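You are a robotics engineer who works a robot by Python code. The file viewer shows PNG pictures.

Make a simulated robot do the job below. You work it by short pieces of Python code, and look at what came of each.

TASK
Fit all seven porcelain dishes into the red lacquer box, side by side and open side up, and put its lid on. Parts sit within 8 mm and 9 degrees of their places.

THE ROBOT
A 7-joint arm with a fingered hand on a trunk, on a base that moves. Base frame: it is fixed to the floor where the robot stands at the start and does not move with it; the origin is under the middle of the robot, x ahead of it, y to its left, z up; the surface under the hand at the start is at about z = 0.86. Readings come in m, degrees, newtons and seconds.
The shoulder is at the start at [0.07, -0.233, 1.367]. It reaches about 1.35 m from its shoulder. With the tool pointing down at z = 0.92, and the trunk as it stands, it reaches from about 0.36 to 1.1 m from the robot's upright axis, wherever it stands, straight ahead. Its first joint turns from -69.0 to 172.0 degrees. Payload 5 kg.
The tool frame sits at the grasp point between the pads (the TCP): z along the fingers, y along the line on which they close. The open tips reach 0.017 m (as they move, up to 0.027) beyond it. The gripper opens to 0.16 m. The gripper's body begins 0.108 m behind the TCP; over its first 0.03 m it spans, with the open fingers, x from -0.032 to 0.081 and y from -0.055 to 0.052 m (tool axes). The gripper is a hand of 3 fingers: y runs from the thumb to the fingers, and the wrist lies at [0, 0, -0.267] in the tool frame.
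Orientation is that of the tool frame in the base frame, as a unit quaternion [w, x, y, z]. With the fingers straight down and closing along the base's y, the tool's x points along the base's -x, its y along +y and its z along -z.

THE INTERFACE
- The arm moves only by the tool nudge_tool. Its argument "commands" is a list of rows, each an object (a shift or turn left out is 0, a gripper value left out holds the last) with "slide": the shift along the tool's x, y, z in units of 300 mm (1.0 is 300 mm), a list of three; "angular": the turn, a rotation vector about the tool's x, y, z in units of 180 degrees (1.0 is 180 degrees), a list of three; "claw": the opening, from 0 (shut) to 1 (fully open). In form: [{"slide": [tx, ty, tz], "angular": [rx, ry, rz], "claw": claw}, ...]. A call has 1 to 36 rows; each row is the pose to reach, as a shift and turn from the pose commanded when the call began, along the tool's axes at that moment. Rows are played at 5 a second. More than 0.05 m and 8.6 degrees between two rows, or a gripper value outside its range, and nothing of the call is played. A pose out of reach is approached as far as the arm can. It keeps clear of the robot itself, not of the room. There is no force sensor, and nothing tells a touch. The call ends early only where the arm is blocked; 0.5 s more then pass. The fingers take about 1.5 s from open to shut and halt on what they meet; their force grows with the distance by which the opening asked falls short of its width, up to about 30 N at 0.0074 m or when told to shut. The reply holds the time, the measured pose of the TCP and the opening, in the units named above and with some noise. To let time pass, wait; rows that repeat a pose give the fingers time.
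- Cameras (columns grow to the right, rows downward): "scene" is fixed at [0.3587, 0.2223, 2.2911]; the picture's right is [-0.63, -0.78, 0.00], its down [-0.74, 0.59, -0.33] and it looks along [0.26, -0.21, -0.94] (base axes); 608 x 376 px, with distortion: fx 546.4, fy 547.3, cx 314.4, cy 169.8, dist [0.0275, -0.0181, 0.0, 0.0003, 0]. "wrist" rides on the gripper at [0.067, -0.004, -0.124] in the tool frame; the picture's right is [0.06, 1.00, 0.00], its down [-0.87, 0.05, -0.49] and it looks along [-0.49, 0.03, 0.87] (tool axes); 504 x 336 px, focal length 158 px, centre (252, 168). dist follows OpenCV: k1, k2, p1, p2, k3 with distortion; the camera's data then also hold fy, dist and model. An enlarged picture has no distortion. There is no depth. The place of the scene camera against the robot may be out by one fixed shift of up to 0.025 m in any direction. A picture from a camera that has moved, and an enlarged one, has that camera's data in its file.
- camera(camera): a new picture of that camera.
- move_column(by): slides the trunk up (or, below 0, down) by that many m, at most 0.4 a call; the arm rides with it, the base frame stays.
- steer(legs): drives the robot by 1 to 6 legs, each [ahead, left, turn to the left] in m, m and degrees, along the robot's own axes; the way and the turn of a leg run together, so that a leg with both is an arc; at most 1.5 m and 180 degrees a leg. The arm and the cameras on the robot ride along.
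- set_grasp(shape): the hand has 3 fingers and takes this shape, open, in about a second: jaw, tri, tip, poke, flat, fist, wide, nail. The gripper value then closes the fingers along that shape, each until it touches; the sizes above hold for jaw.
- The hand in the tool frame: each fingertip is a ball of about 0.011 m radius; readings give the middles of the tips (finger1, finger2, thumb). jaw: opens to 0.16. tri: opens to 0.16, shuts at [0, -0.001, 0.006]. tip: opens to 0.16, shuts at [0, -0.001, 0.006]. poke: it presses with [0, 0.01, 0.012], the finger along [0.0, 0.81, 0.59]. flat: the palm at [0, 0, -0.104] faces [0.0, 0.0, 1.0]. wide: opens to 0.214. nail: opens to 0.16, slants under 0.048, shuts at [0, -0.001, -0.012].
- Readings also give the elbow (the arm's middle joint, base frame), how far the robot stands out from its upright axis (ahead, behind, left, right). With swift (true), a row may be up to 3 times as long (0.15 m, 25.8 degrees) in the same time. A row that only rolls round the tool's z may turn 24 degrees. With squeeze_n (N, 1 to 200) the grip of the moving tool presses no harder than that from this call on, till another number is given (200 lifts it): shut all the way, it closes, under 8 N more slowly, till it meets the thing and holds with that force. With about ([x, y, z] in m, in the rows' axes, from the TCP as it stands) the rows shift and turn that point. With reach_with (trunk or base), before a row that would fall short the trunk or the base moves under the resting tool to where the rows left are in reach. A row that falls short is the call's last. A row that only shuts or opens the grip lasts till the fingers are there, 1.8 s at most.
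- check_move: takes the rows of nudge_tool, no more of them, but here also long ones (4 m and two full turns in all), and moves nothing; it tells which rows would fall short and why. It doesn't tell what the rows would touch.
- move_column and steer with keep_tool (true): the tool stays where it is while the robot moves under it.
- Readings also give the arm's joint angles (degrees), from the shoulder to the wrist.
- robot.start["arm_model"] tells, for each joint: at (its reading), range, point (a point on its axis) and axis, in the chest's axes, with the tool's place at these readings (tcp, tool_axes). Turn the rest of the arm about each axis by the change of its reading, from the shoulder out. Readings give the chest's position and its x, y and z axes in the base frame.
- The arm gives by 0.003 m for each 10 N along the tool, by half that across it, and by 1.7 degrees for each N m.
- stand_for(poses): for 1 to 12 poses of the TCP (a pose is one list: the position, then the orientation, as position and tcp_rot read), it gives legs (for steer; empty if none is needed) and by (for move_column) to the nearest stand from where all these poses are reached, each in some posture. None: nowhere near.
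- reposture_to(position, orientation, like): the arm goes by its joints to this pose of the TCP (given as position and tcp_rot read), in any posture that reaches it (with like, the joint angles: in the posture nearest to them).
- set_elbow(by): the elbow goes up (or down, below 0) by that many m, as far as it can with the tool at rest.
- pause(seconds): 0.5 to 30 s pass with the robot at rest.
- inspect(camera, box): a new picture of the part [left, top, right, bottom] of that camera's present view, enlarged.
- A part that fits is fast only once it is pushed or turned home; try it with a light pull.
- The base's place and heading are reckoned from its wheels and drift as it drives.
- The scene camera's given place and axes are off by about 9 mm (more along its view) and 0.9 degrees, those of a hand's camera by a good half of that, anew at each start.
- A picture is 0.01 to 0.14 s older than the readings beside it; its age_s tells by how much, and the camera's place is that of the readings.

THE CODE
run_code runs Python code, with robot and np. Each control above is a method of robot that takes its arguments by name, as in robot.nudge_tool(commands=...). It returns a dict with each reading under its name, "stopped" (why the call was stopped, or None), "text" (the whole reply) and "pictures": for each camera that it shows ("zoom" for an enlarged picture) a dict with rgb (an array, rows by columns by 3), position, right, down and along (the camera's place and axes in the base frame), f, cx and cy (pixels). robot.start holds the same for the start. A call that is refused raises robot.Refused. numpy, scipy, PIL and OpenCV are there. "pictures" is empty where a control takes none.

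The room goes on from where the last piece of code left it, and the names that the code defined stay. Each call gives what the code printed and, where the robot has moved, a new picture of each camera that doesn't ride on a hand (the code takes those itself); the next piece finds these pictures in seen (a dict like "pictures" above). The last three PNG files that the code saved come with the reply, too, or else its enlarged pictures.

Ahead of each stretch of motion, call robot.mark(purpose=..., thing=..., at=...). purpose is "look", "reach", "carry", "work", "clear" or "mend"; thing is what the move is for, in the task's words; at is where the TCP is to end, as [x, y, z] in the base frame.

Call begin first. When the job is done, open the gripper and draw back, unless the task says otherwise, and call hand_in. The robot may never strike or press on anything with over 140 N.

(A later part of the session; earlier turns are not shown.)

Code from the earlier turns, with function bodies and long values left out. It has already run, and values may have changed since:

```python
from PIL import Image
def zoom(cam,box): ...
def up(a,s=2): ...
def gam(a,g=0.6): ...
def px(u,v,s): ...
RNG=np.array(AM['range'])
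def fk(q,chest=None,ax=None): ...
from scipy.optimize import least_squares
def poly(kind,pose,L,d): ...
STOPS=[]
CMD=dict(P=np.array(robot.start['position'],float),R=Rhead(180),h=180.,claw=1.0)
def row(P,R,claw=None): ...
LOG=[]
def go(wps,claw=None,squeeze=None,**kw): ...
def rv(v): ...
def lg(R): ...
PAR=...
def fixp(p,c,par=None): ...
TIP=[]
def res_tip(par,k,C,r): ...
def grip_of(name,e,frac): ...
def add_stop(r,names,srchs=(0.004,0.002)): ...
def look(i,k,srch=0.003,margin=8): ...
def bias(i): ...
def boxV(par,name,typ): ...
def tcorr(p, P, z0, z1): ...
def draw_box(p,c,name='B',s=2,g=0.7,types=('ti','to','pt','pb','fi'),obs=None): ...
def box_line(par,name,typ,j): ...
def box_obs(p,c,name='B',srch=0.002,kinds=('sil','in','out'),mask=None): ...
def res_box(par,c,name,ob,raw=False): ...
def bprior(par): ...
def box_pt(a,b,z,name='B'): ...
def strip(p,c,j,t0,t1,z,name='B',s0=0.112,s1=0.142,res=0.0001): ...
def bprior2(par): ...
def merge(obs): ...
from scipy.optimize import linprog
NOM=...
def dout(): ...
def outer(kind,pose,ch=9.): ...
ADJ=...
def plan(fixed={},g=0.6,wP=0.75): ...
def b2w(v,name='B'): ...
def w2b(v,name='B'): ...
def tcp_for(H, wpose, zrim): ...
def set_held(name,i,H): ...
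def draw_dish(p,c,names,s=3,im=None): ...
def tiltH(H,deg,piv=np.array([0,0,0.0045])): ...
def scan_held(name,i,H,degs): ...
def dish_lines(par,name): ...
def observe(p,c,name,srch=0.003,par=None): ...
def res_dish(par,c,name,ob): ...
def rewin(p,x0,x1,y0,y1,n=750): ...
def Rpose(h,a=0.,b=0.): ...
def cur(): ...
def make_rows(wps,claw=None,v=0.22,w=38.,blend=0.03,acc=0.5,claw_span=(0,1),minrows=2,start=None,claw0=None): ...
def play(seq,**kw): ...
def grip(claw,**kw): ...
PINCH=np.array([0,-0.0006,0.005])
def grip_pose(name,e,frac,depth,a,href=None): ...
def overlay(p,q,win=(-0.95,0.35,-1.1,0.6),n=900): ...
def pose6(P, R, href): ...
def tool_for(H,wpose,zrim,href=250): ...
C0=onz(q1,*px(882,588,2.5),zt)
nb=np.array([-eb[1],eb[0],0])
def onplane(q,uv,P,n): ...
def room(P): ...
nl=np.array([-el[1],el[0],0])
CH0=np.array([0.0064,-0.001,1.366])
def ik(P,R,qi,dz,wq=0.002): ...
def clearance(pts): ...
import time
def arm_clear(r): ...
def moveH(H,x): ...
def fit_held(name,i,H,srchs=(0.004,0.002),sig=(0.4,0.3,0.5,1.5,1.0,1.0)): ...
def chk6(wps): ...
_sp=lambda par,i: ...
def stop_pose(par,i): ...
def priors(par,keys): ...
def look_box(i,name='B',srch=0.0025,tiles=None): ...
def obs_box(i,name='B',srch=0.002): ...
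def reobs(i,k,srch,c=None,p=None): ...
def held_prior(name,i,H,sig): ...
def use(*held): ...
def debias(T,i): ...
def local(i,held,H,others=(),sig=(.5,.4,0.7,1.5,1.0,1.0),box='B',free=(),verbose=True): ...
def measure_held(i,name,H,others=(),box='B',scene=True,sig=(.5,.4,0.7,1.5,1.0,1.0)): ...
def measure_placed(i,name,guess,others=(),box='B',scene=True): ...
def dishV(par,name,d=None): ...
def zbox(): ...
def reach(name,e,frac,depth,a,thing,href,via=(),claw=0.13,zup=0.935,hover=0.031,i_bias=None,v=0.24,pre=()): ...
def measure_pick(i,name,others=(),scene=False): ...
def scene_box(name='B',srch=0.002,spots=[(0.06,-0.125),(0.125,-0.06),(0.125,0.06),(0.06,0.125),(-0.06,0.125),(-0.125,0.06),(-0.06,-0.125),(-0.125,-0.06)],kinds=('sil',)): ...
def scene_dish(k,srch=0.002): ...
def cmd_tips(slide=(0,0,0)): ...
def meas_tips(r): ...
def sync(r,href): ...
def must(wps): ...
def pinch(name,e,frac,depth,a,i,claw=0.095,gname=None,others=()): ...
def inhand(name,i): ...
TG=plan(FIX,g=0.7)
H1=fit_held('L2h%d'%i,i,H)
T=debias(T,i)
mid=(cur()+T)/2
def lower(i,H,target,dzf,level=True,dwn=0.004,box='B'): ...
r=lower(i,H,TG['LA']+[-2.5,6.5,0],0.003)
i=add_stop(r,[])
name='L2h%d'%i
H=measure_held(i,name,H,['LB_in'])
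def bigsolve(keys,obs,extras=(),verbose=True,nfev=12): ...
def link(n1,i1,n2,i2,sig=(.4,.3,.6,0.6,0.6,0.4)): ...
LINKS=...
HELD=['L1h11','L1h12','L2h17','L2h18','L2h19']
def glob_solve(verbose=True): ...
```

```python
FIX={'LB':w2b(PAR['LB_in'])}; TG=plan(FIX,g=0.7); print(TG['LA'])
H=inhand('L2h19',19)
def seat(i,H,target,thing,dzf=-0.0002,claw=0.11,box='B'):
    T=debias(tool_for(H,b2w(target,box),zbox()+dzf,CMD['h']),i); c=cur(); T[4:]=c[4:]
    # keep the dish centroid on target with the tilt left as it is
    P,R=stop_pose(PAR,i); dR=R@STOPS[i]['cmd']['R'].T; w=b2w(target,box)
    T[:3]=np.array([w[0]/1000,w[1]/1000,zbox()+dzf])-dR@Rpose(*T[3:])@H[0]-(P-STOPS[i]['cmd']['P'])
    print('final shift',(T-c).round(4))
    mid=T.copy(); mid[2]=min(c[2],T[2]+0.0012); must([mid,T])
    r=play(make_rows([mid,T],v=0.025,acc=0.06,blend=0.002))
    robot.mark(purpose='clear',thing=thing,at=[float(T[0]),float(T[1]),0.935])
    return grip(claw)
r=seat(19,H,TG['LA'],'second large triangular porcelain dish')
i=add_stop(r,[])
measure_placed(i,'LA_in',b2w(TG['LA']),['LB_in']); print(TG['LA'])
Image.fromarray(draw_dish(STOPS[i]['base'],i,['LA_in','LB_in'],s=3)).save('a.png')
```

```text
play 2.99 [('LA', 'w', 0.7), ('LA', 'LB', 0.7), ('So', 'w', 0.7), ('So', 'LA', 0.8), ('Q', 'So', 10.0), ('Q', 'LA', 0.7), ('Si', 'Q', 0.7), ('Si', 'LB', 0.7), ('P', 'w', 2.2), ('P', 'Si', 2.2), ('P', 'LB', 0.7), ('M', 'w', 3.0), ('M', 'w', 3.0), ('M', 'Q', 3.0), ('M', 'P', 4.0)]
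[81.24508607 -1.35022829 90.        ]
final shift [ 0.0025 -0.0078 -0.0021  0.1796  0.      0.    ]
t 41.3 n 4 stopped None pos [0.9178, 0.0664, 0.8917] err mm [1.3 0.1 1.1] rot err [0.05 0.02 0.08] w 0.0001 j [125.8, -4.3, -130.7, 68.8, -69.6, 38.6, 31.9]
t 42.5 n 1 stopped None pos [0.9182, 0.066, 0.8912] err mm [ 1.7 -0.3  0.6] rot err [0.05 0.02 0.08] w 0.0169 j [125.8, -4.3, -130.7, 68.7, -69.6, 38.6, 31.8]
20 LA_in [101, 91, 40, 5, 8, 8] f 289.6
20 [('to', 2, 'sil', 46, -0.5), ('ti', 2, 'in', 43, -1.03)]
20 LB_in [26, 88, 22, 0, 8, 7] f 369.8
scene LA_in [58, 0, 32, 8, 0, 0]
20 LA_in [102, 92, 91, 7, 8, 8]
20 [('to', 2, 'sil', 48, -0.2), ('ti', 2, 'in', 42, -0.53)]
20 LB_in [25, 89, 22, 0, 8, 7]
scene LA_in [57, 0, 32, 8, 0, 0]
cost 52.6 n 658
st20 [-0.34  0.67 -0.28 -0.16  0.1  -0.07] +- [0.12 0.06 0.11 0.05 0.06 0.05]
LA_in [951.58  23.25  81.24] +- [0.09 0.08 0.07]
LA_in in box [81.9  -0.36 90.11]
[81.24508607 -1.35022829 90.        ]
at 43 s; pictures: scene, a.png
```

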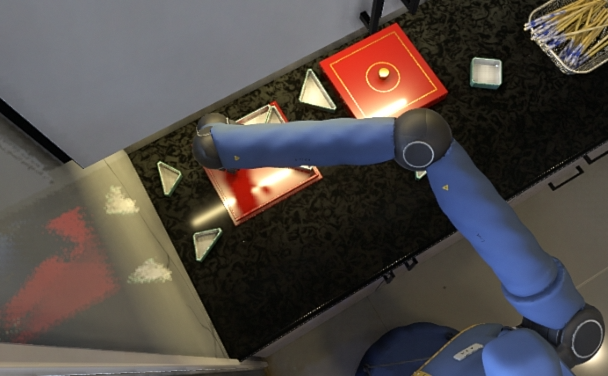

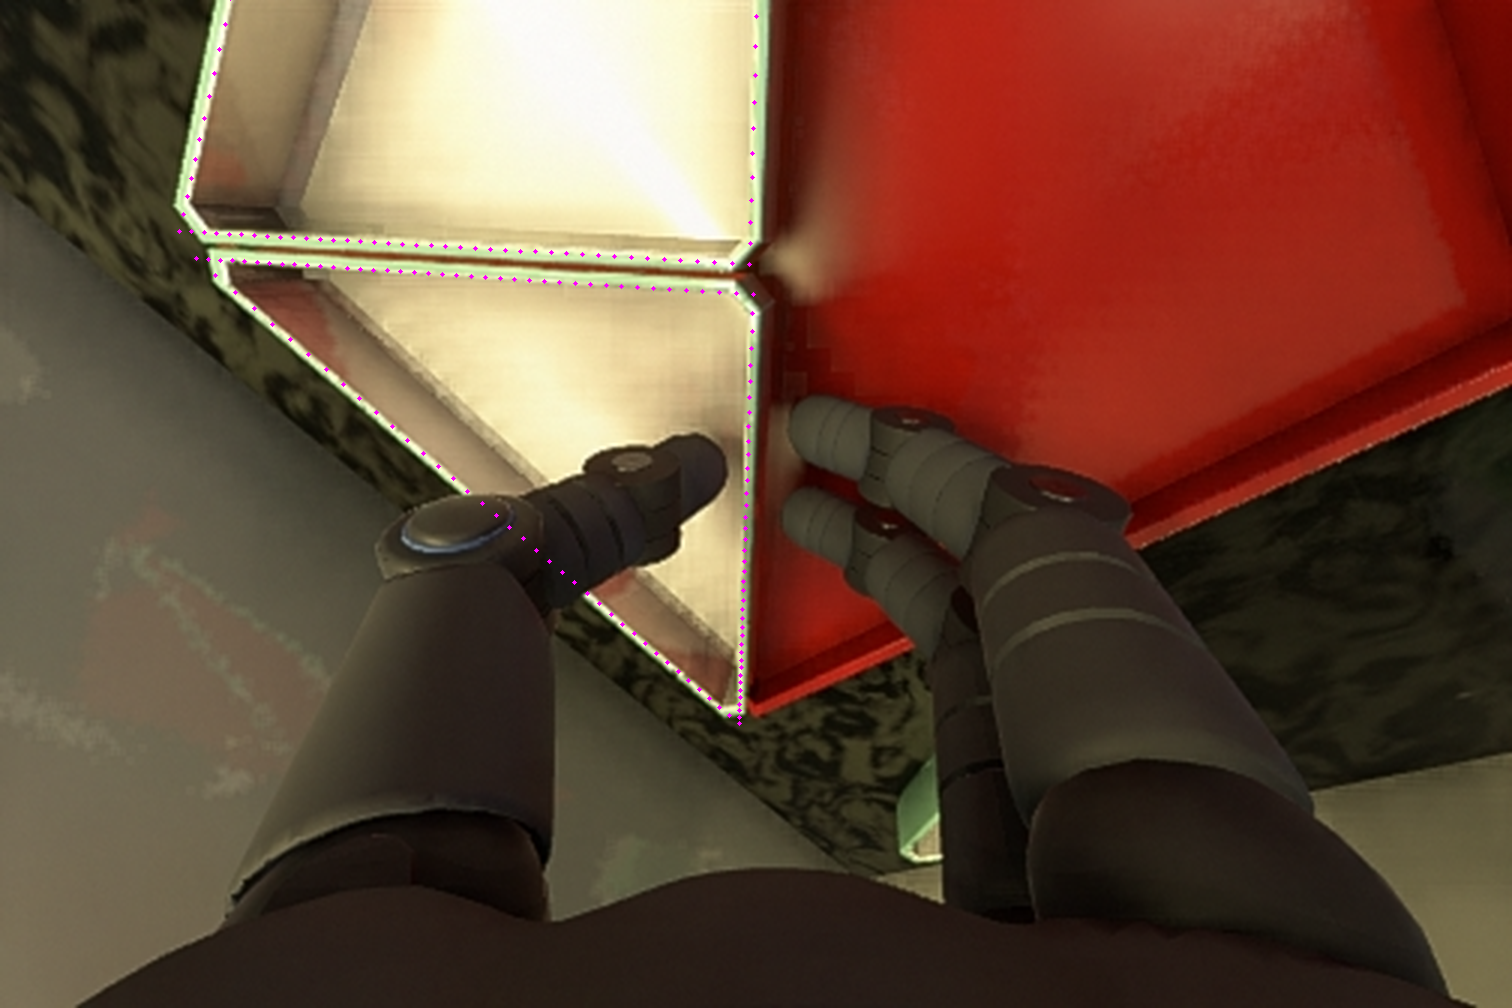

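```python
zt1=zoom('wrist',[120,130,250,217]); Image.fromarray(gam(up(zt1['rgb'],3),0.5)).save('a.png')
zt2=zoom('wrist',[255,125,385,212]); Image.fromarray(gam(up(zt2['rgb'],3),0.5)).save('b.png')
```

```text
at 43 s; pictures: a.png, b.png
```

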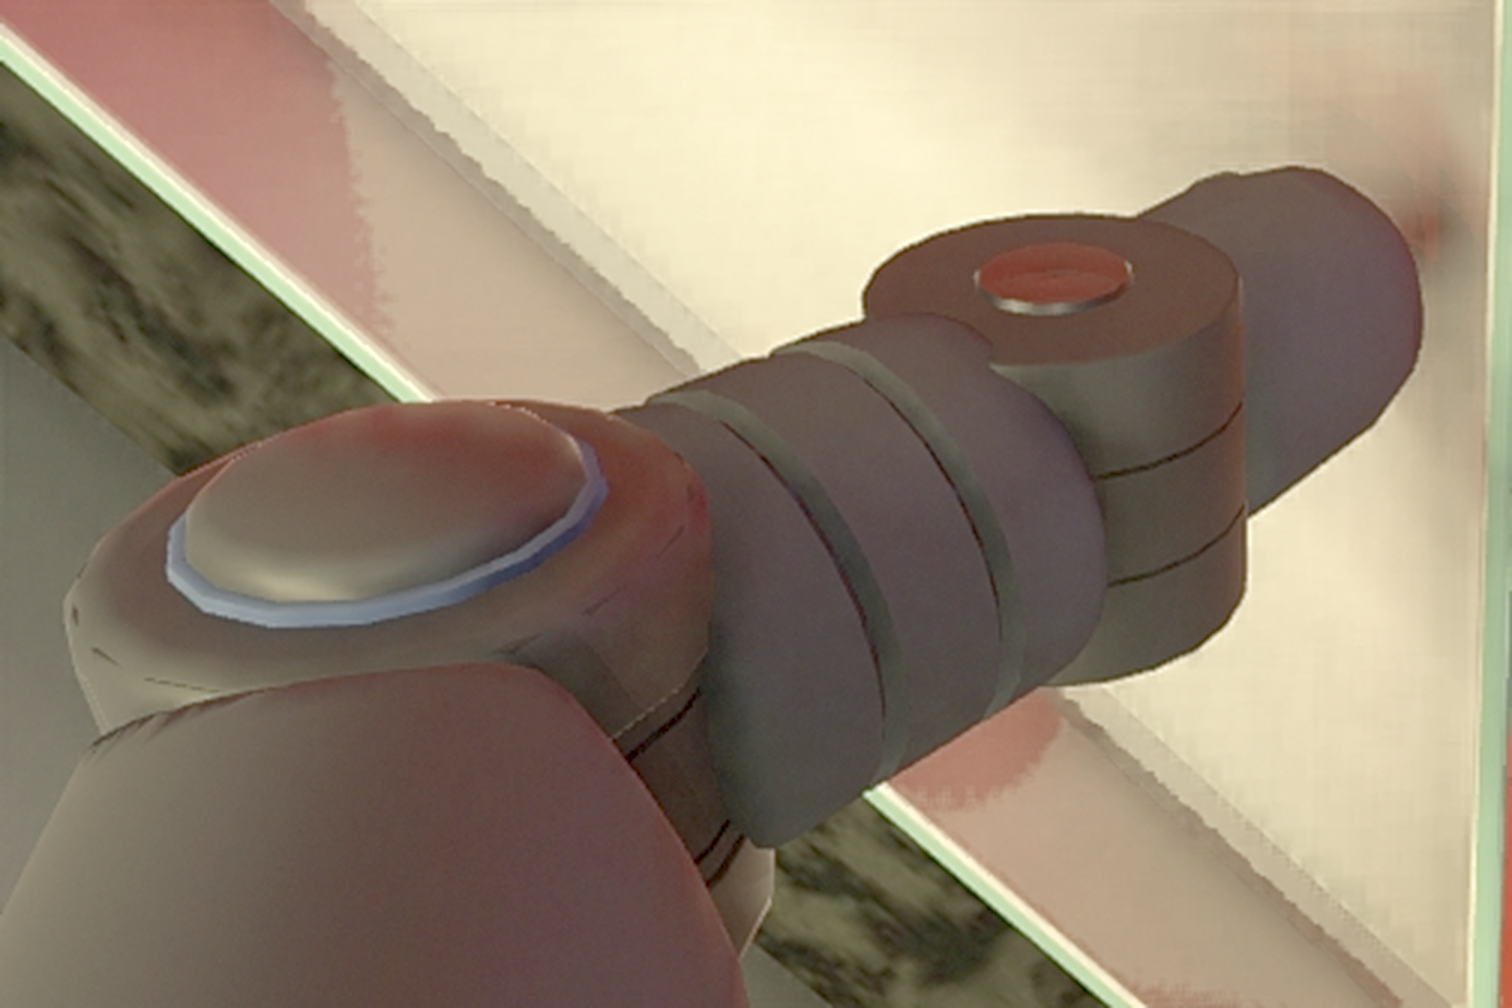

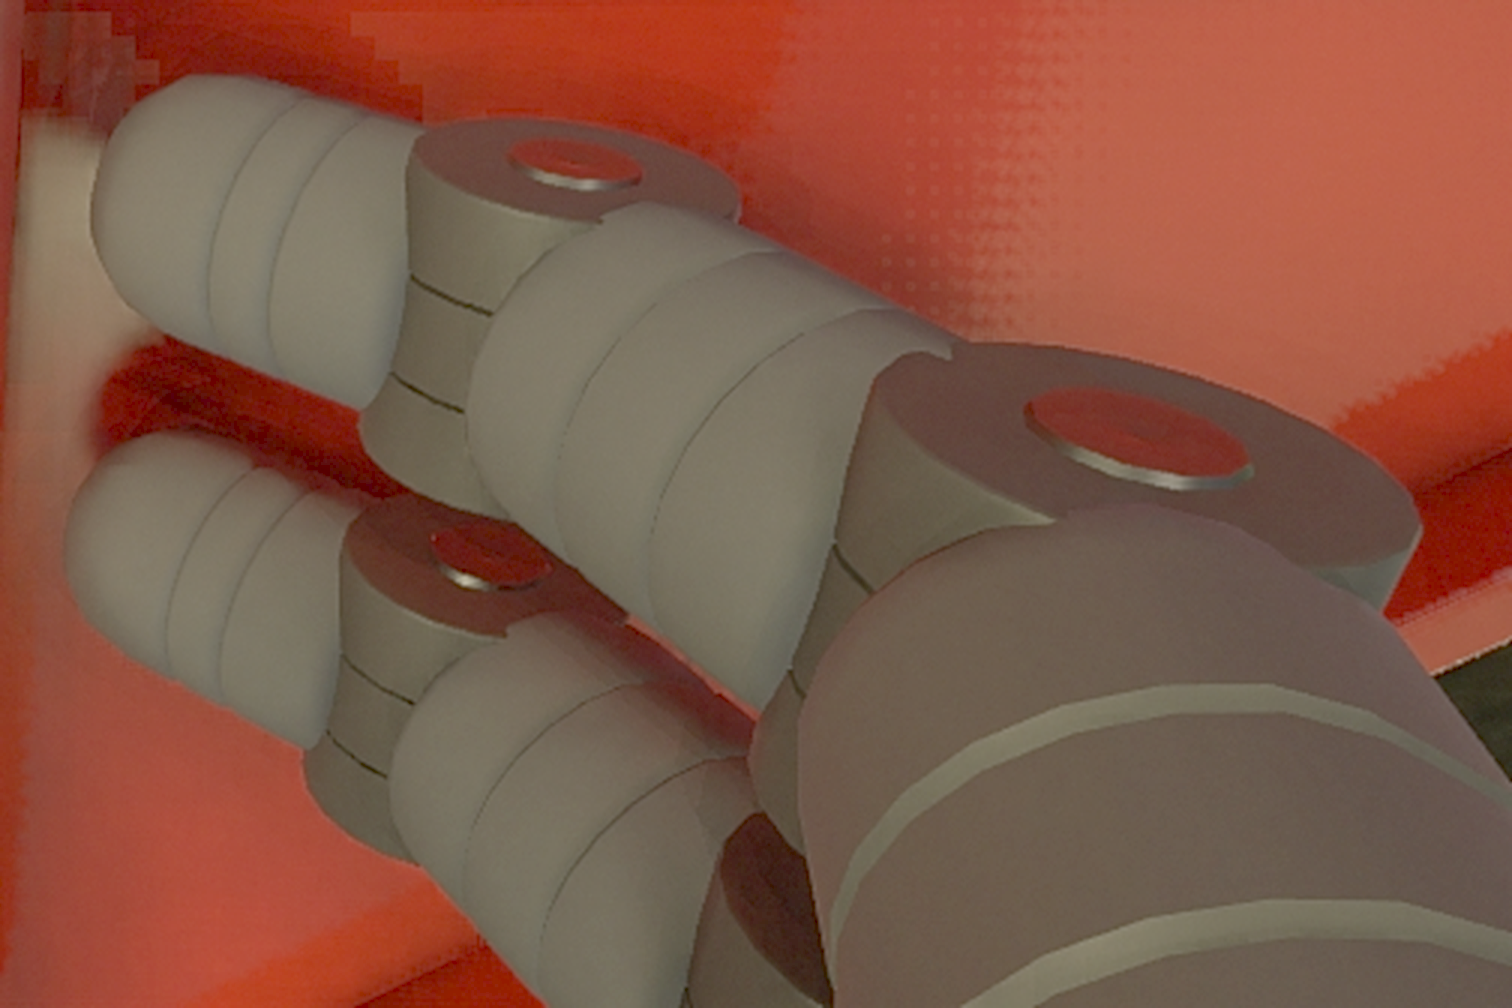

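```python
qa=fixp(zt1,'tool'); qb=fixp(zt2,'tool'); EX=np.array([1.,0,0])
def onx(q,u,v,x): return onplane(q,px(u,v,3),np.array([x,0,0]),EX)
for w in (0.011,0.012,0.013,0.014): print(w,onx(qa,1240,280,w).round(4),onx(qa,1245,590,-w).round(4))
for w in (0.011,0.012,0.013): print(w,onx(qb,575,170,0.015+w).round(4),onx(qb,490,562,-0.015+w).round(4))
w=0.0125
print('thumb distal',onx(qa,1053,288,w).round(4),onx(qa,864,300,w).round(4),onx(qa,1240,280,w).round(4))
print('thumb mid',onx(qa,385,545,0.0145).round(4),onx(qa,65,610,0.0135).round(4))
print('finger mid',onx(qb,1145,460,0.028).round(4),onx(qb,1420,530,0.028).round(4),onx(qb,740,200,0.027).round(4))
print(r['fingertips'])
```

```text
0.011 [ 0.011  -0.0199 -0.0125] [-0.011  -0.0193 -0.0175]
0.012 [ 0.012  -0.0196 -0.0146] [-0.012  -0.0195 -0.016 ]
0.013 [ 0.013  -0.0193 -0.0167] [-0.013  -0.0197 -0.0146]
0.014 [ 0.014  -0.019  -0.0189] [-0.014  -0.0199 -0.0132]
0.011 [ 0.026   0.0388 -0.0117] [-0.004   0.0392 -0.0119]
0.012 [ 0.027   0.0377 -0.0146] [-0.003   0.0386 -0.0135]
0.013 [ 0.028   0.0366 -0.0176] [-0.002   0.038  -0.0152]
thumb distal [ 0.0125 -0.0311 -0.0183] [ 0.0125 -0.0422 -0.0215] [ 0.0125 -0.0194 -0.0157]
thumb mid [ 0.0145 -0.0541 -0.0537] [ 0.0135 -0.0658 -0.0585]
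finger mid [ 0.028   0.0519 -0.0536] [ 0.028   0.0609 -0.059 ] [ 0.027   0.0469 -0.0186]
[[0.0146, 0.0183, 0.0059], [-0.0152, 0.0193, 0.0051], [0.0003, -0.0206, 0.005]]
at 43 s; pictures: none, as the robot has not moved
```

```python
def reach(name,e,frac,depth,a,thing,href,via=(),claw=0.11,zup=0.935,hover=0.031,v=0.24,off=(0,0,0),dry=False):
    G=grip_pose(name,e,frac,depth,a,href); T=G.copy(); T[2]=G[2]+depth+hover-0.008; T[:3]-=off
    c=cur(); u=c.copy(); u[2]=zup; w=T.copy(); w[2]=max(T[2]+0.012,zup)
    wps=[u]+[np.array(x,float) for x in via]+[w,T]; print('grip',G.round(4))
    must(wps+[G])
    if dry: return
    robot.mark(purpose='reach',thing=thing,at=[float(x) for x in G[:3]])
    seq=make_rows(wps,claw=claw,claw_span=(0.25,0.8),v=v,blend=[0.014]+[0.08]*len(via)+[0.03],acc=0.45)
    r=play(seq); print('elbow',r['elbow'],arm_clear(r))
    if 'out of reach' in r['text'] or r['stopped']: print(r['text'])
    return r
G=grip_pose('S1',1,0.64,0.010,-1,293)
q,e=ik(G[:3],Rpose(*G[3:]),np.array(r['joint angles'])+[0,0,0,0,0,0,-78],-0.35); pts=fk(q,CH0+[0,0,-0.35])[2]
print(q.round(0),e,[room(p).round(3).tolist() for p in pts[3:]])
reach('S1',1,0.64,0.010,-1,'small triangular porcelain dish',293,dry=True)
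```

```text
[ 119.  -23. -147.   40.  -56.   68.  -42.] 4.64859002482673 [[0.532, 0.382, 1.234], [0.239, 0.076, 1.187], [0.153, 0.091, 1.151], [0.153, 0.09, 1.096]]
grip [ 9.517000e-01  2.422000e-01  8.851000e-01  2.934886e+02 -1.000000e+00
  0.000000e+00]
Traceback (most recent call last):
  File "code54", line 16, in <module>
    reach('S1',1,0.64,0.010,-1,'small triangular porcelain dish',293,dry=True)
    ~~~~~^^^^^^^^^^^^^^^^^^^^^^^^^^^^^^^^^^^^^^^^^^^^^^^^^^^^^^^^^^^^^^^^^^^^^
  File "code54", line 6, in reach
    must(wps+[G])
    ~~~~^^^^^^^^^
  File "code46", line 4, in must
    if not t.startswith('every row'): raise RuntimeError(t)
                                      ^^^^^^^^^^^^^^^^^^^^^
RuntimeError: would fall short: row 2, 3, 4 (row 2: joint 2, 3 at its end (1 is at the shoulder); short by 0.027 m and 12.0 degrees; the last pose is in reach with the trunk moved by 0.1 m; with reach_with the robot looks for a place from which the rows are in reach)
fingertips at the last pose, as now bent (base frame): [[0.941, 0.221, 0.88], [0.929, 0.249, 0.88], [0.972, 0.251, 0.88]]
at 43 s; pictures: scene
```

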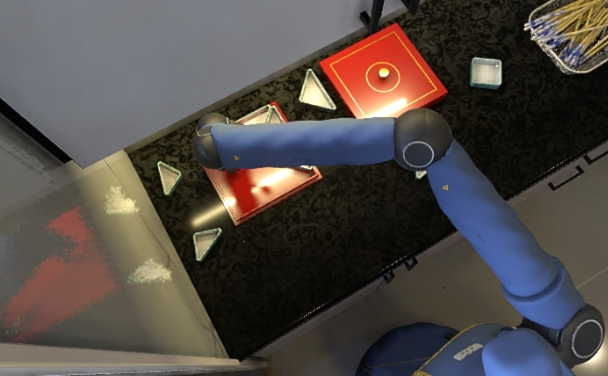

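```python
def wp_box(k,e,frac,z=0.892):
    V=poly(k[0],b2w(TG[k]),PAR['geo'][0],2.5); A,B=V[e],V[(e+1)%len(V)]
    return (*((A+(B-A)*frac)/1000),z,np.degrees(np.arctan2(*(B-A)[::-1]))%360,0)
KP={'S1':tuple(G[:5]),'S1up':(G[0],G[1],0.94,G[3],-1),'So':wp_box('So',1,.64),'Q':tuple(grip_pose('Q',0,.5,.01,1.5,224)[:5]),'Qup':(0.64,-0.61,0.97,224,1.5),'Qp':wp_box('Q',2,.5),'S2':tuple(grip_pose('S2',0,.5,.01,-2,288)[:5]),
    'Si':wp_box('Si',0,.5),'P':tuple(grip_pose('P',1,.6,.01,1.5,276)[:5]),'Pp':wp_box('P',3,.4),'M':tuple(grip_pose('M',2,.35,.01,1.5,216)[:5]),'Mp':wp_box('M',2,.35),
    'lid':(0.84,-0.40,0.93,220,0),'lidup':(0.84,-0.40,1.0,220,0),'lidp':(0.87,0.036,1.0,220,0)}
for k,v in KP.items(): print(k,np.round(v,3))
qn=np.array(r['joint angles']); t0=time.time()
for dz in (-0.14,-0.2,-0.25):
    print('dz',dz); out=[]
    for k,v in KP.items():
        sol=[]
        for j3 in (-135,-115,-95):
            qi=np.array([120,5,j3,85,-70,22,44-(v[3]-215)],float)
            q,e=ik(np.array(v[:3]),Rpose(v[3],v[4]),qi,dz)
            if e<0.5:
                pts=fk(q,CH0+[0,0,dz])[2]; sol.append((float(np.minimum(q-RNG[:,0],RNG[:,1]-q).min().round()),round(float(clearance(pts)),3)))
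        out.append((k,max(sol)[0] if sol else None,min(s_[1] for s_ in sol) if sol else None))
    print(out)
print(time.time()-t0)
```

```text
S1 [ 9.52000e-01  2.42000e-01  8.85000e-01  2.93489e+02 -1.00000e+00]
S1up [ 9.52000e-01  2.42000e-01  9.40000e-01  2.93489e+02 -1.00000e+00]
So [9.2900e-01 1.1200e-01 8.9200e-01 3.0613e+02 0.0000e+00]
Q [  0.633  -0.613   0.885 224.174   1.5  ]
Qup [  0.64  -0.61   0.97 224.     1.5 ]
Qp [8.5500e-01 1.2300e-01 8.9200e-01 2.1613e+02 0.0000e+00]
S2 [ 7.51000e-01  2.71000e-01  8.85000e-01  2.87759e+02 -2.00000e+00]
Si [8.1400e-01 4.0000e-02 8.9200e-01 2.6113e+02 0.0000e+00]
P [  0.548  -0.311   0.885 276.3     1.5  ]
Pp [7.9200e-01 7.6000e-02 8.9200e-01 2.1613e+02 0.0000e+00]
M [ 8.98000e-01 -1.87000e-01  8.85000e-01  2.16064e+02  1.50000e+00]
Mp [7.6700e-01 1.3100e-01 8.9200e-01 2.6113e+02 0.0000e+00]
lid [  0.84  -0.4    0.93 220.     0.  ]
lidup [  0.84  -0.4    1.   220.     0.  ]
lidp [8.7e-01 3.6e-02 1.0e+00 2.2e+02 0.0e+00]
dz -0.14
[('S1', 0.0, 0.124), ('S1up', 0.0, 0.084), ('So', 17.0, 0.045), ('Q', 7.0, 0.145), ('Qup', 0.0, 0.067), ('Qp', 23.0, 0.015), ('S2', 14.0, 0.059), ('Si', 22.0, 0.001), ('P', 10.0, 0.164), ('Pp', 23.0, -0.005), ('M', 16.0, 0.02), ('Mp', 24.0, -0.002), ('lid', 12.0, 0.028), ('lidup', 10.0, -0.017), ('lidp', 21.0, -0.023)]
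dz -0.2
[('S1', 0.0, 0.138), ('S1up', None, None), ('So', 17.0, 0.066), ('Q', 3.0, 0.15), ('Qup', 0.0, 0.069), ('Qp', 21.0, 0.041), ('S2', 12.0, 0.079), ('Si', 23.0, 0.029), ('P', 9.0, 0.186), ('Pp', 23.0, 0.024), ('M', 13.0, 0.042), ('Mp', 22.0, 0.026), ('lid', 10.0, 0.042), ('lidup', 7.0, 0.002), ('lidp', 18.0, -0.001)]
dz -0.25
[('S1', 0.0, 0.15), ('S1up', None, None), ('So', 17.0, 0.089), ('Q', 0.0, 0.153), ('Qup', None, None), ('Qp', 20.0, 0.065), ('S2', 11.0, 0.1), ('Si', 21.0, 0.055), ('P', 9.0, 0.201), ('Pp', 21.0, 0.05), ('M', 12.0, 0.061), ('Mp', 20.0, 0.051), ('lid', 8.0, 0.062), ('lidup', 7.0, 0.018), ('lidp', 15.0, 0.017)]
10.890337944030762
at 43 s; pictures: none, as the robot has not moved
```

```python
HYP=[(1.44,0.289,0.328,1.473,0.527),(1.50,0.321,0.357,1.531,0.502),(1.55,0.347,0.382,1.579,0.481)]
def clearance(pts):
    out=[]
    for zb,fr,tip,zh,lh in HYP:
        for A,B,rad in ((pts[1],pts[3],0.06),(pts[3],pts[3],0.07),(pts[3],pts[4],0.055)):
            X=np.linspace(A,B,15); d=(C0-X)@nb; l=(C0-X)@nl
            c1=np.hypot(np.maximum(d-fr,0),np.maximum(zb-X[:,2],0))
            c2=np.sqrt(np.maximum(d-tip,0)**2+np.maximum(zh-X[:,2],0)**2+np.maximum(np.abs(l-lh-0.05)-0.06,0)**2)
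            out.append(min(c1.min(),c2.min())-rad)
    return min(out)
print('clearance by this model where the arm stopped:',clearance(fk(LOG[9][1]['joint angles'],LOG[9][1]['chest position'])[2]) if LOG[9][1]['stopped'] else [n for n,l in enumerate(LOG) if l[1]['stopped']])
KP['S1up']=(G[0]-0.004,G[1]-0.003,0.925,G[3],0)
for dz in (-0.10,-0.14,-0.18):
    print('dz',dz); out=[]
    for k,v in KP.items():
        sol=[]
        for j3 in (-140,-125,-110,-95):
            qi=np.array([120 if k[:2]!='S1' else 105,5 if k[:2]!='S1' else -10,j3,85 if k[:2]!='S1' else 40,-70,22,44-(v[3]-215)],float)
            q,e=ik(np.array(v[:3]),Rpose(v[3],v[4]),qi,dz)
            if e<0.5:
                pts=fk(q,CH0+[0,0,dz])[2]; sol.append((float(np.minimum(q-RNG[:,0],RNG[:,1]-q).min().round()),round(float(clearance(pts)),3)))
                if k=='S1up' and j3==-125: print(q.round(0))
        out.append((k,max(sol)[0] if sol else None,min(s_[1] for s_ in sol) if sol else None))
    print(out)
```

```text
clearance by this model where the arm stopped: [8]
dz -0.1
[  97.  -22. -123.   26.  -79.   35.  -64.]
[('S1', 0.0, 0.126), ('S1up', 2.0, 0.099), ('So', 19.0, 0.057), ('Q', 10.0, 0.148), ('Qup', 4.0, 0.07), ('Qp', 22.0, 0.039), ('S2', 14.0, 0.079), ('Si', 22.0, 0.029), ('P', 11.0, 0.169), ('Pp', 23.0, 0.028), ('M', 19.0, 0.028), ('Mp', 24.0, 0.032), ('lid', 16.0, 0.028), ('lidup', 14.0, -0.014), ('lidp', 19.0, -0.006)]
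dz -0.14
[ 100.  -23. -125.   26.  -81.   38.  -65.]
[('S1', 0.0, 0.137), ('S1up', 1.0, 0.108), ('So', 19.0, 0.073), ('Q', 6.0, 0.149), ('Qup', 2.0, 0.073), ('Qp', 21.0, 0.052), ('S2', 14.0, 0.09), ('Si', 23.0, 0.042), ('P', 10.0, 0.19), ('Pp', 22.0, 0.041), ('M', 19.0, 0.041), ('Mp', 25.0, 0.045), ('lid', 15.0, 0.041), ('lidup', 13.0, -0.003), ('lidp', 20.0, 0.004)]
dz -0.18
[ 104.  -23. -130.   29.  -78.   46.  -62.]
[('S1', 0.0, 0.146), ('S1up', 0.0, 0.118), ('So', 18.0, 0.085), ('Q', 4.0, 0.151), ('Qup', 0.0, 0.077), ('Qp', 21.0, 0.068), ('S2', 14.0, 0.104), ('Si', 21.0, 0.058), ('P', 9.0, 0.216), ('Pp', 23.0, 0.057), ('M', 18.0, 0.054), ('Mp', 24.0, 0.061), ('lid', 13.0, 0.051), ('lidup', 11.0, 0.005), ('lidp', 20.0, 0.014)]
at 43 s; pictures: none, as the robot has not moved
```

```python
c=cur(); u=c.copy(); u[2]=0.932; must([u]); r=go([u],acc=0.35)
robot.mark(purpose='reach',thing='small triangular porcelain dish',at=[float(x) for x in G[:3]])
r=robot.move_column(by=0.19,keep_tool=True); print(r['text'],arm_clear(r)); print((cmd_tips()-meas_tips(r)).round(4)); print(cur())
sync(r,215)
for a in (-1,1,3):
    try: reach('S1',1,0.64,0.010,a,'small triangular porcelain dish',293,dry=True,zup=0.925,hover=0.029); print(a,'ok')
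    except RuntimeError as e: print(a,e)
```

```text
t 43.7 n 4 stopped None pos [0.9175, 0.0647, 0.9333] err mm [ 1.  -1.6  1.3] rot err [-0.06 -0.02  0.08] w 0.017 j [128.4, -5.2, -131.8, 66.8, -70.8, 42.4, 29.5]
time: 47.1
position: [0.9175, 0.0661, 0.9306]
tcp_rot: [0.035, -0.3, 0.949, -0.088]
gripper_width: 0.017
shape: jaw
fingertips: [[0.0146, 0.0183, 0.0059], [-0.0152, 0.0193, 0.0051], [0.0003, -0.0206, 0.005]]
joint angles: [117.2, -3.2, -131.6, 73.1, -63.0, 28.8, 38.7]
elbow: [0.5795, -0.1702, 1.4386]
trunk travel left (down, up): [-0.597, 0.343]
robot x, y, heading: [-0.0008, 0.0007, 0.0]
stands out: [0.966, 0.28, 0.28, 0.312]
chest position: [0.0055, -0.0012, 1.2068]
chest axes: [[1.0, 0.0, -0.0054], [0.0, 1.0, 0.0012], [0.0054, -0.0012, 1.0]] 0.055
[[-0.001   0.0004  0.0018]
 [ 0.0003 -0.0006  0.0018]
 [ 0.0005 -0.0006  0.0024]]
[ 9.16503766e-01  6.63305303e-02  9.32000000e-01  2.15238697e+02
  1.09041160e+01 -7.48731024e-01]
sync [ 9.17500e-01  6.61000e-02  9.30600e-01  2.15160e+02  1.08432e+01
 -7.81300e-01]
grip [ 9.517000e-01  2.422000e-01  8.851000e-01  2.934886e+02 -1.000000e+00
  0.000000e+00]
-1 ok
grip [9.516000e-01 2.422000e-01 8.850000e-01 2.934886e+02 1.000000e+00
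 0.000000e+00]
1 ok
grip [9.514000e-01 2.421000e-01 8.850000e-01 2.934886e+02 3.000000e+00
 0.000000e+00]
3 ok
at 47 s; pictures: scene
```

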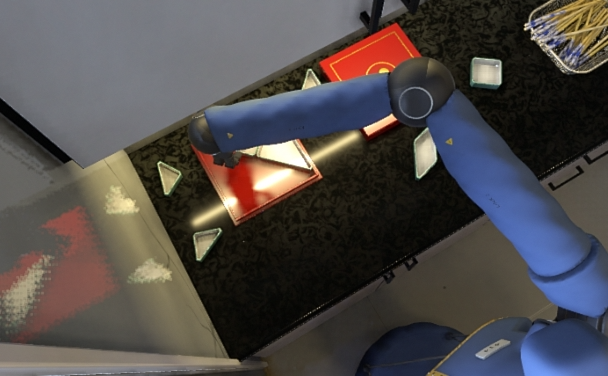

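```python
def must_seq(seq):
    t=robot.check_move(commands=[row(q[:3],Rpose(*q[3:])) for q,_ in seq])['text']
    if not t.startswith('every row'): raise RuntimeError(t)
G=grip_pose('S1',1,0.64,0.010,0,293); T=G.copy(); T[2]=0.917
mid=(cur()+T)/2; mid[2]=0.93; mid[3]=265; mid[4]=5
seq=make_rows([mid,T],v=0.14,w=38,acc=0.25,blend=0.1,claw=0.10); must_seq(seq)
r=play(seq); print(r['elbow'],arm_clear(r),[room(p).round(3).tolist() for p in fk(r['joint angles'],r['chest position'])[2][4:]])
i=add_stop(r,[]); measure_pick(i,'S1')
Image.fromarray(draw_dish(STOPS[i]['base'],i,['S1'],s=3)).save('a.png')
Image.fromarray(up(zoom('scene',[90,90,280,210])['rgb'],2)).save('b.png')
```

```text
t 51.2 n 16 stopped None pos [0.9513, 0.2437, 0.9196] err mm [-0.4  1.5  2.6] rot err [ 0.06  0.1  -0.18] w 0.017 j [108.1, -21.0, -137.3, 40.0, -63.7, 50.9, -47.4]
[0.57, -0.0084, 1.3385] 0.106 [[0.229, 0.065, 1.251], [0.159, 0.084, 1.192], [0.158, 0.084, 1.137]]
21 S1 [32, 35, 35, 8, 8, 9] f 563.8
21 S1 [33, 35, 35, 8, 8, 9]
cost 8.7 n 140
st21 [ 0.54  0.25 -0.15 -0.09 -0.12 -0.01] +- [0.08 0.1  0.21 0.08 0.08 0.07]
bias (array([0.00018637, 0.0017515 , 0.00245351]), np.float64(0.1930685212145704))
at 51 s; pictures: scene, a.png, b.png
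```

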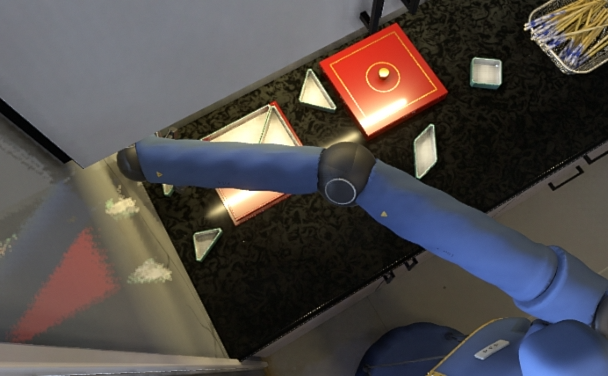

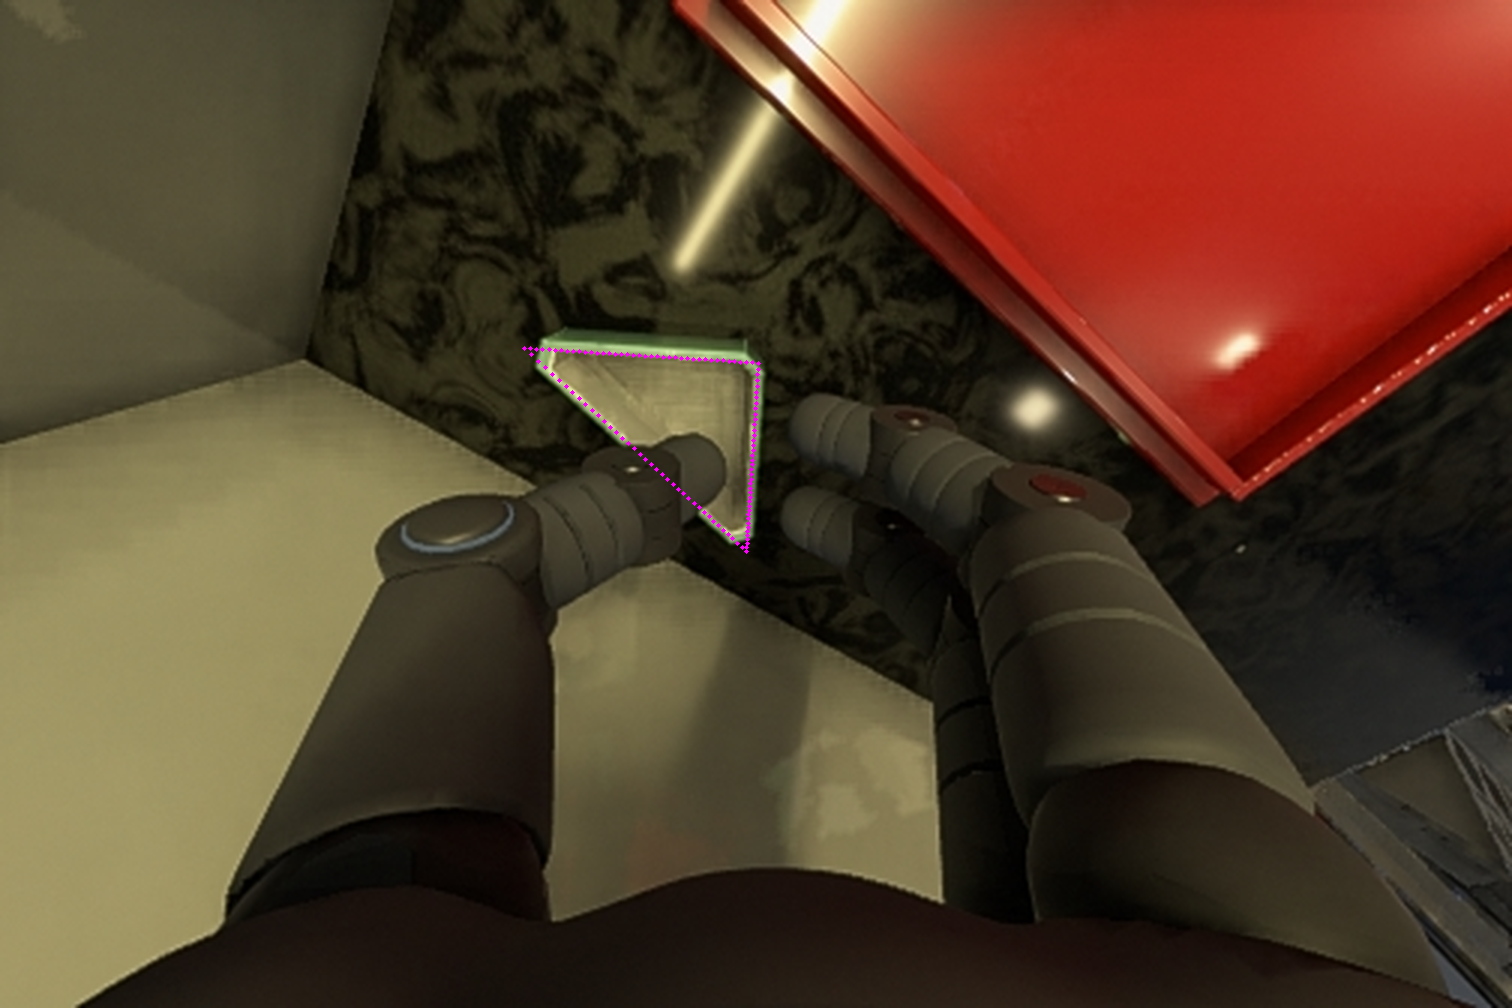

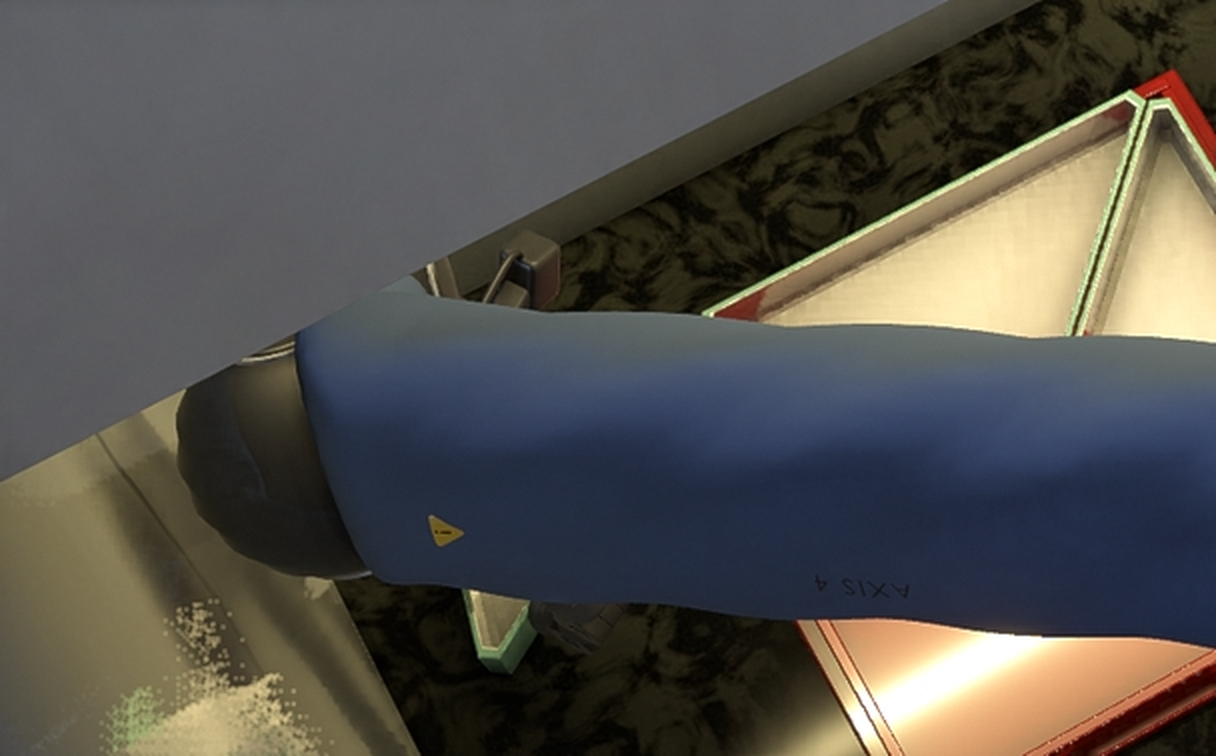

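```python
j,H=pinch('S1',1,0.64,0.010,0,i,claw=0.09)
FIX['LA']=w2b(PAR['LA_in'])
def plan(fixed={},g=0.6,wP=0.75):
    L=PAR['geo'][0]; hb=PAR['bgeo'][0]/2; names=list(NOM); n=len(names)
    base={k:(np.array(fixed[k],float) if k in fixed else np.array([NOM[k][0]*L,NOM[k][1]*L,NOM[k][2]])) for k in names}
    A=[];bb=[];info=[]; N=4*n+1
    for k,e,o in ADJ:
        if k in fixed: continue
        V=poly(k[0],base[k],L,dout()); d=V[(e+1)%len(V)]-V[e]; d/=np.linalg.norm(d); nr=np.array([d[1],-d[0]])
        if o=='w': gap=hb-V[e]@nr
        else:
            W=outer(o[0],base[o]); W=np.concatenate([np.linspace(W[j],W[(j+1)%len(W)],30) for j in range(len(W))])
            t=(W-V[e])@d; m=(t>5)&(t<np.linalg.norm(V[(e+1)%len(V)]-V[e])-5); gap=((W[m]-V[e])@nr).min()
        r=np.zeros(N); r[2*names.index(k):2*names.index(k)+2]=nr
        if o!='w': r[2*names.index(o):2*names.index(o)+2]=-nr
        info.append((k,e,o,gap,r.copy()))
        if k=='M': r[-1]=1; bb.append(gap)
        elif k=='P' and e!=1: r[-1]=wP; bb.append(gap)
        else: bb.append(gap-g)
        A.append(r)
    for m in range(2*n):
        for sg in (1,-1):
            r=np.zeros(N); r[m]=sg; r[2*n+m]=-1; A.append(r); bb.append(0)
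    bnds=[b for k in names for b in ([(0,0)]*2 if k in fixed else [(-5,5)]*2)]+[(0,None)]*(2*n)+[(None,None)]
    c=np.zeros(N); c[-1]=-1; c[2*n:4*n]=0.01
    s=linprog(c,A_ub=A,b_ub=bb,bounds=bnds)
    print('play',round(s.x[-1],2),[(k,o,round(float(gp-r@s.x),1)) for k,e,o,gp,r in info])
    out={k:base[k]+[s.x[2*i],s.x[2*i+1],0] for i,k in enumerate(names)}
    print({k:(v[:2]-np.array(NOM[k][:2])*L).round(1).tolist() for k,v in out.items()}); return out
TG=plan(FIX,g=0.7)
Tend=tool_for(H,b2w(TG['So']),zbox(),300); print(Tend)
robot.mark(purpose='carry',thing='small triangular porcelain dish',at=[float(a) for a in Tend[:3]])
c=cur(); u=c.copy(); u[:3]+=[-0.003,-0.008,0.036]; must([u])
r=go([u],acc=0.25)
i=add_stop(r,[])
H1=fit_held('S1h%d'%i,i,H)
Image.fromarray(overlay(STOPS[j]['pics']['S1g'],STOPS[i]['pics']['S1h%d'%i],win=(-0.75,0.25,-0.45,0.35),n=1100)).save('a.png')
```

```text
t 53.5 n 5 stopped None pos [0.9508, 0.2403, 0.8839] err mm [-0.7 -0.1  1.3] rot err [-0.12  0.04 -0.37] w 0.0 j [105.9, -20.5, -136.9, 40.6, -62.5, 48.4, -46.6]
[[0.0151, 0.0084, 0.0056], [-0.0154, 0.0091, 0.0061], [-0.0003, -0.0108, 0.0033]]
22 S1g [30, 35, 35, 0, 7, 8] f 490.7
22 S1g [29, 35, 35, 8, 8, 9]
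cost 7.4 n 136
st22 [ 0.11 -0.86  0.23 -0.02 -0.08  0.03] +- [0.47 0.83 0.17 0.08 0.08 0.08]
S1g [974.39 249.46 158.69] +- [0.47 0.83 0.14]
moved [-2.21 -1.73  0.2 ] in hand [  0.2 -25.5  -6. ]
play 2.88 [('So', 'w', 1.7), ('So', 'LA', 3.2), ('Q', 'So', 2.6), ('Q', 'LA', 0.7), ('Si', 'Q', 0.7), ('Si', 'LB', 4.1), ('P', 'w', 2.2), ('P', 'Si', 2.2), ('P', 'LB', 2.0), ('M', 'w', 2.9), ('M', 'w', 2.9), ('M', 'Q', 2.9), ('M', 'P', 2.9)]
{'LB': [2.5, -1.3], 'LA': [1.7, -0.4], 'So': [0.0, 0.0], 'Q': [1.3, -2.4], 'Si': [0.7, 0.0], 'P': [0.4, -3.2], 'M': [1.2, -1.2]}
[ 9.24876785e-01  1.11212628e-01  8.89841011e-01  3.06082782e+02
 -1.11403941e-01 -1.96029993e-02]
t 54.6 n 4 stopped None pos [0.9482, 0.2307, 0.9199] err mm [-0.3 -1.7  1.3] rot err [0.13 0.01 0.04] w 0.0 j [108.9, -19.1, -135.4, 43.0, -63.7, 48.8, -46.5]
23 S1h23 [29, 34, 35, 8, 8, 9] f 493.8
S1h23 change in hand [-0.16  0.14 -0.08  1.99  0.28  0.31] +- [0.16 0.08 0.31 0.42 0.3  0.17] cost 2.4 [30, 35, 35, 8, 8, 9] world [ 9.712e+02  2.404e+02  1.580e+02  9.269e+02  6.000e-01 -2.200e+00]
at 55 s; pictures: scene, a.png
```

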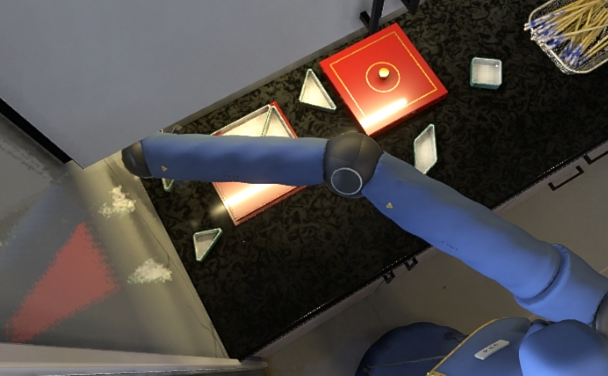

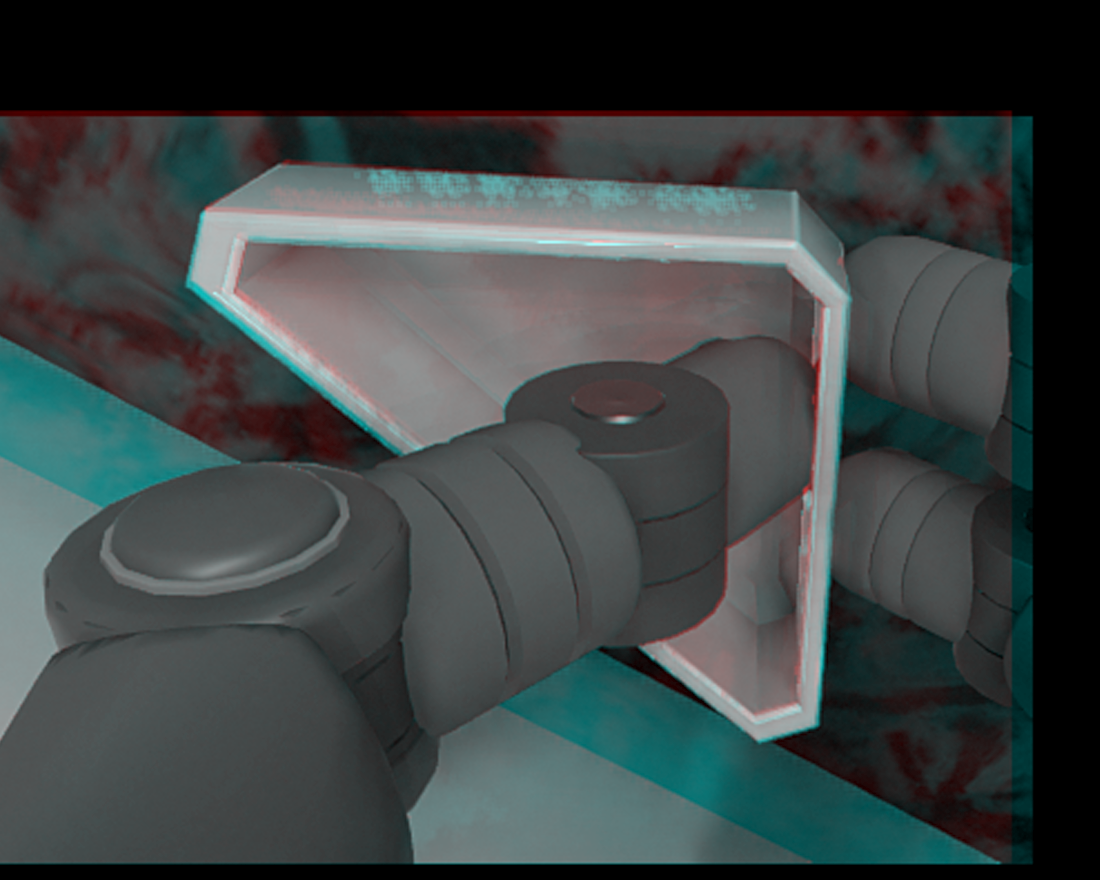

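```python
H=H1
def hover(i,H,target,href,dz=0.037,zmid=None,v=0.18,via=()):
    T=debias(tool_for(H,b2w(target),zbox()+dz,href),i); c=cur(); mid=(c+T)/2; mid[2]=max(T[2]+0.003,zmid or 0)
    wps=[np.array(x,float) for x in via]+[T] if len(via) else [mid,T]
    seq=make_rows(wps,v=v,acc=0.3,blend=0.12); must_seq(seq); r=play(seq); print(r['elbow'],arm_clear(r))
    if 'out of reach' in r['text'] or r['stopped']: print(r['text'])
    return r
def hover_measure(r,base,H,others):
    i=add_stop(r,[]); name='%sh%d'%(base,i)
    look_box(i,srch=0.005)
    for k in others: look(i,k,0.005)
    local(i,None,None,verbose=False)
    H=measure_held(i,name,H,others); print('bias',bias(i))
    Image.fromarray(draw_dish(STOPS[i]['base'],i,[name]+list(others),s=3,im=draw_box(STOPS[i]['base'],i,s=3,g=0.9,types=('ti',)))).save('a.png')
    return i,H
TG['So']=TG['So']+[0.7,0.2,0]
r=hover(i,H,TG['So']+[-2,-1.5,0],300)
i,H=hover_measure(r,'S1',H,['LA_in','LB_in']); print(TG['So'])
```

```text
t 57.1 n 7 stopped None pos [0.9241, 0.1114, 0.9285] err mm [ 0.1 -0.5  3. ] rot err [ 0.02  0.04 -0.08] w 0.0 j [113.1, -5.5, -130.0, 61.5, -64.3, 40.8, -59.0]
[0.5893, -0.1503, 1.4019] 0.057
24 [('pt', 1, 'sil', 34, -1.1), ('pt', 2, 'sil', 27, -1.4), ('ti', 2, 'in', 13, -1.38), ('to', 3, 'sil', 37, 0.6), ('ti', 3, 'in', 11, 0.3)]
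24 LA_in [63, 92, 48, 0, 8, 9] f 359.7
24 LB_in [71, 29, 92, 0, 0, 9] f 391.6
24 S1h24 [29, 24, 35, 8, 8, 9] f 496.9
24 [('pt', 1, 'sil', 34, -0.5), ('pt', 2, 'sil', 27, -0.0), ('ti', 2, 'in', 32, 0.02), ('to', 3, 'sil', 38, -0.4), ('ti', 3, 'in', 38, -0.7)]
24 LA_in [64, 91, 48, 0, 8, 9] f 356.5
24 LB_in [75, 48, 92, 8, 0, 9] f 389.7
scene S1h24 [28, 29, 0, 0, 8, 0]
24 S1h24 [29, 24, 34, 8, 8, 9]
24 [('pt', 1, 'sil', 35, -0.4), ('pt', 2, 'sil', 27, 0.2), ('ti', 2, 'in', 35, 0.22), ('to', 3, 'sil', 38, -0.3), ('ti', 3, 'in', 38, -0.6)]
24 LA_in [65, 92, 48, 0, 8, 9]
24 LB_in [73, 49, 92, 8, 0, 9]
scene S1h24 [27, 29, 0, 0, 8, 0]
cost 65.7 n 820
st24 [ 1.3   0.96 -0.44  0.06 -0.32  0.09] +- [0.06 0.07 0.13 0.04 0.07 0.03]
S1h24 [ 9.4626e+02  1.2687e+02  1.7136e+02  9.3478e+02 -1.9300e+00  3.8000e-01] +- [0.07 0.08 0.15 0.2  0.38 0.26]
change in hand [ 0.87  0.13 -1.36 -1.41  1.65 -0.15] | in box [  60.66  101.19 -179.76] above floor 39.02 tilt [-1.93  0.38]
bias (array([0.00138411, 0.00045594, 0.00259552]), np.float64(-0.022193954564329488))
[ 60.87617241 100.49362069 180.        ]
at 57 s; pictures: scene, a.png
```

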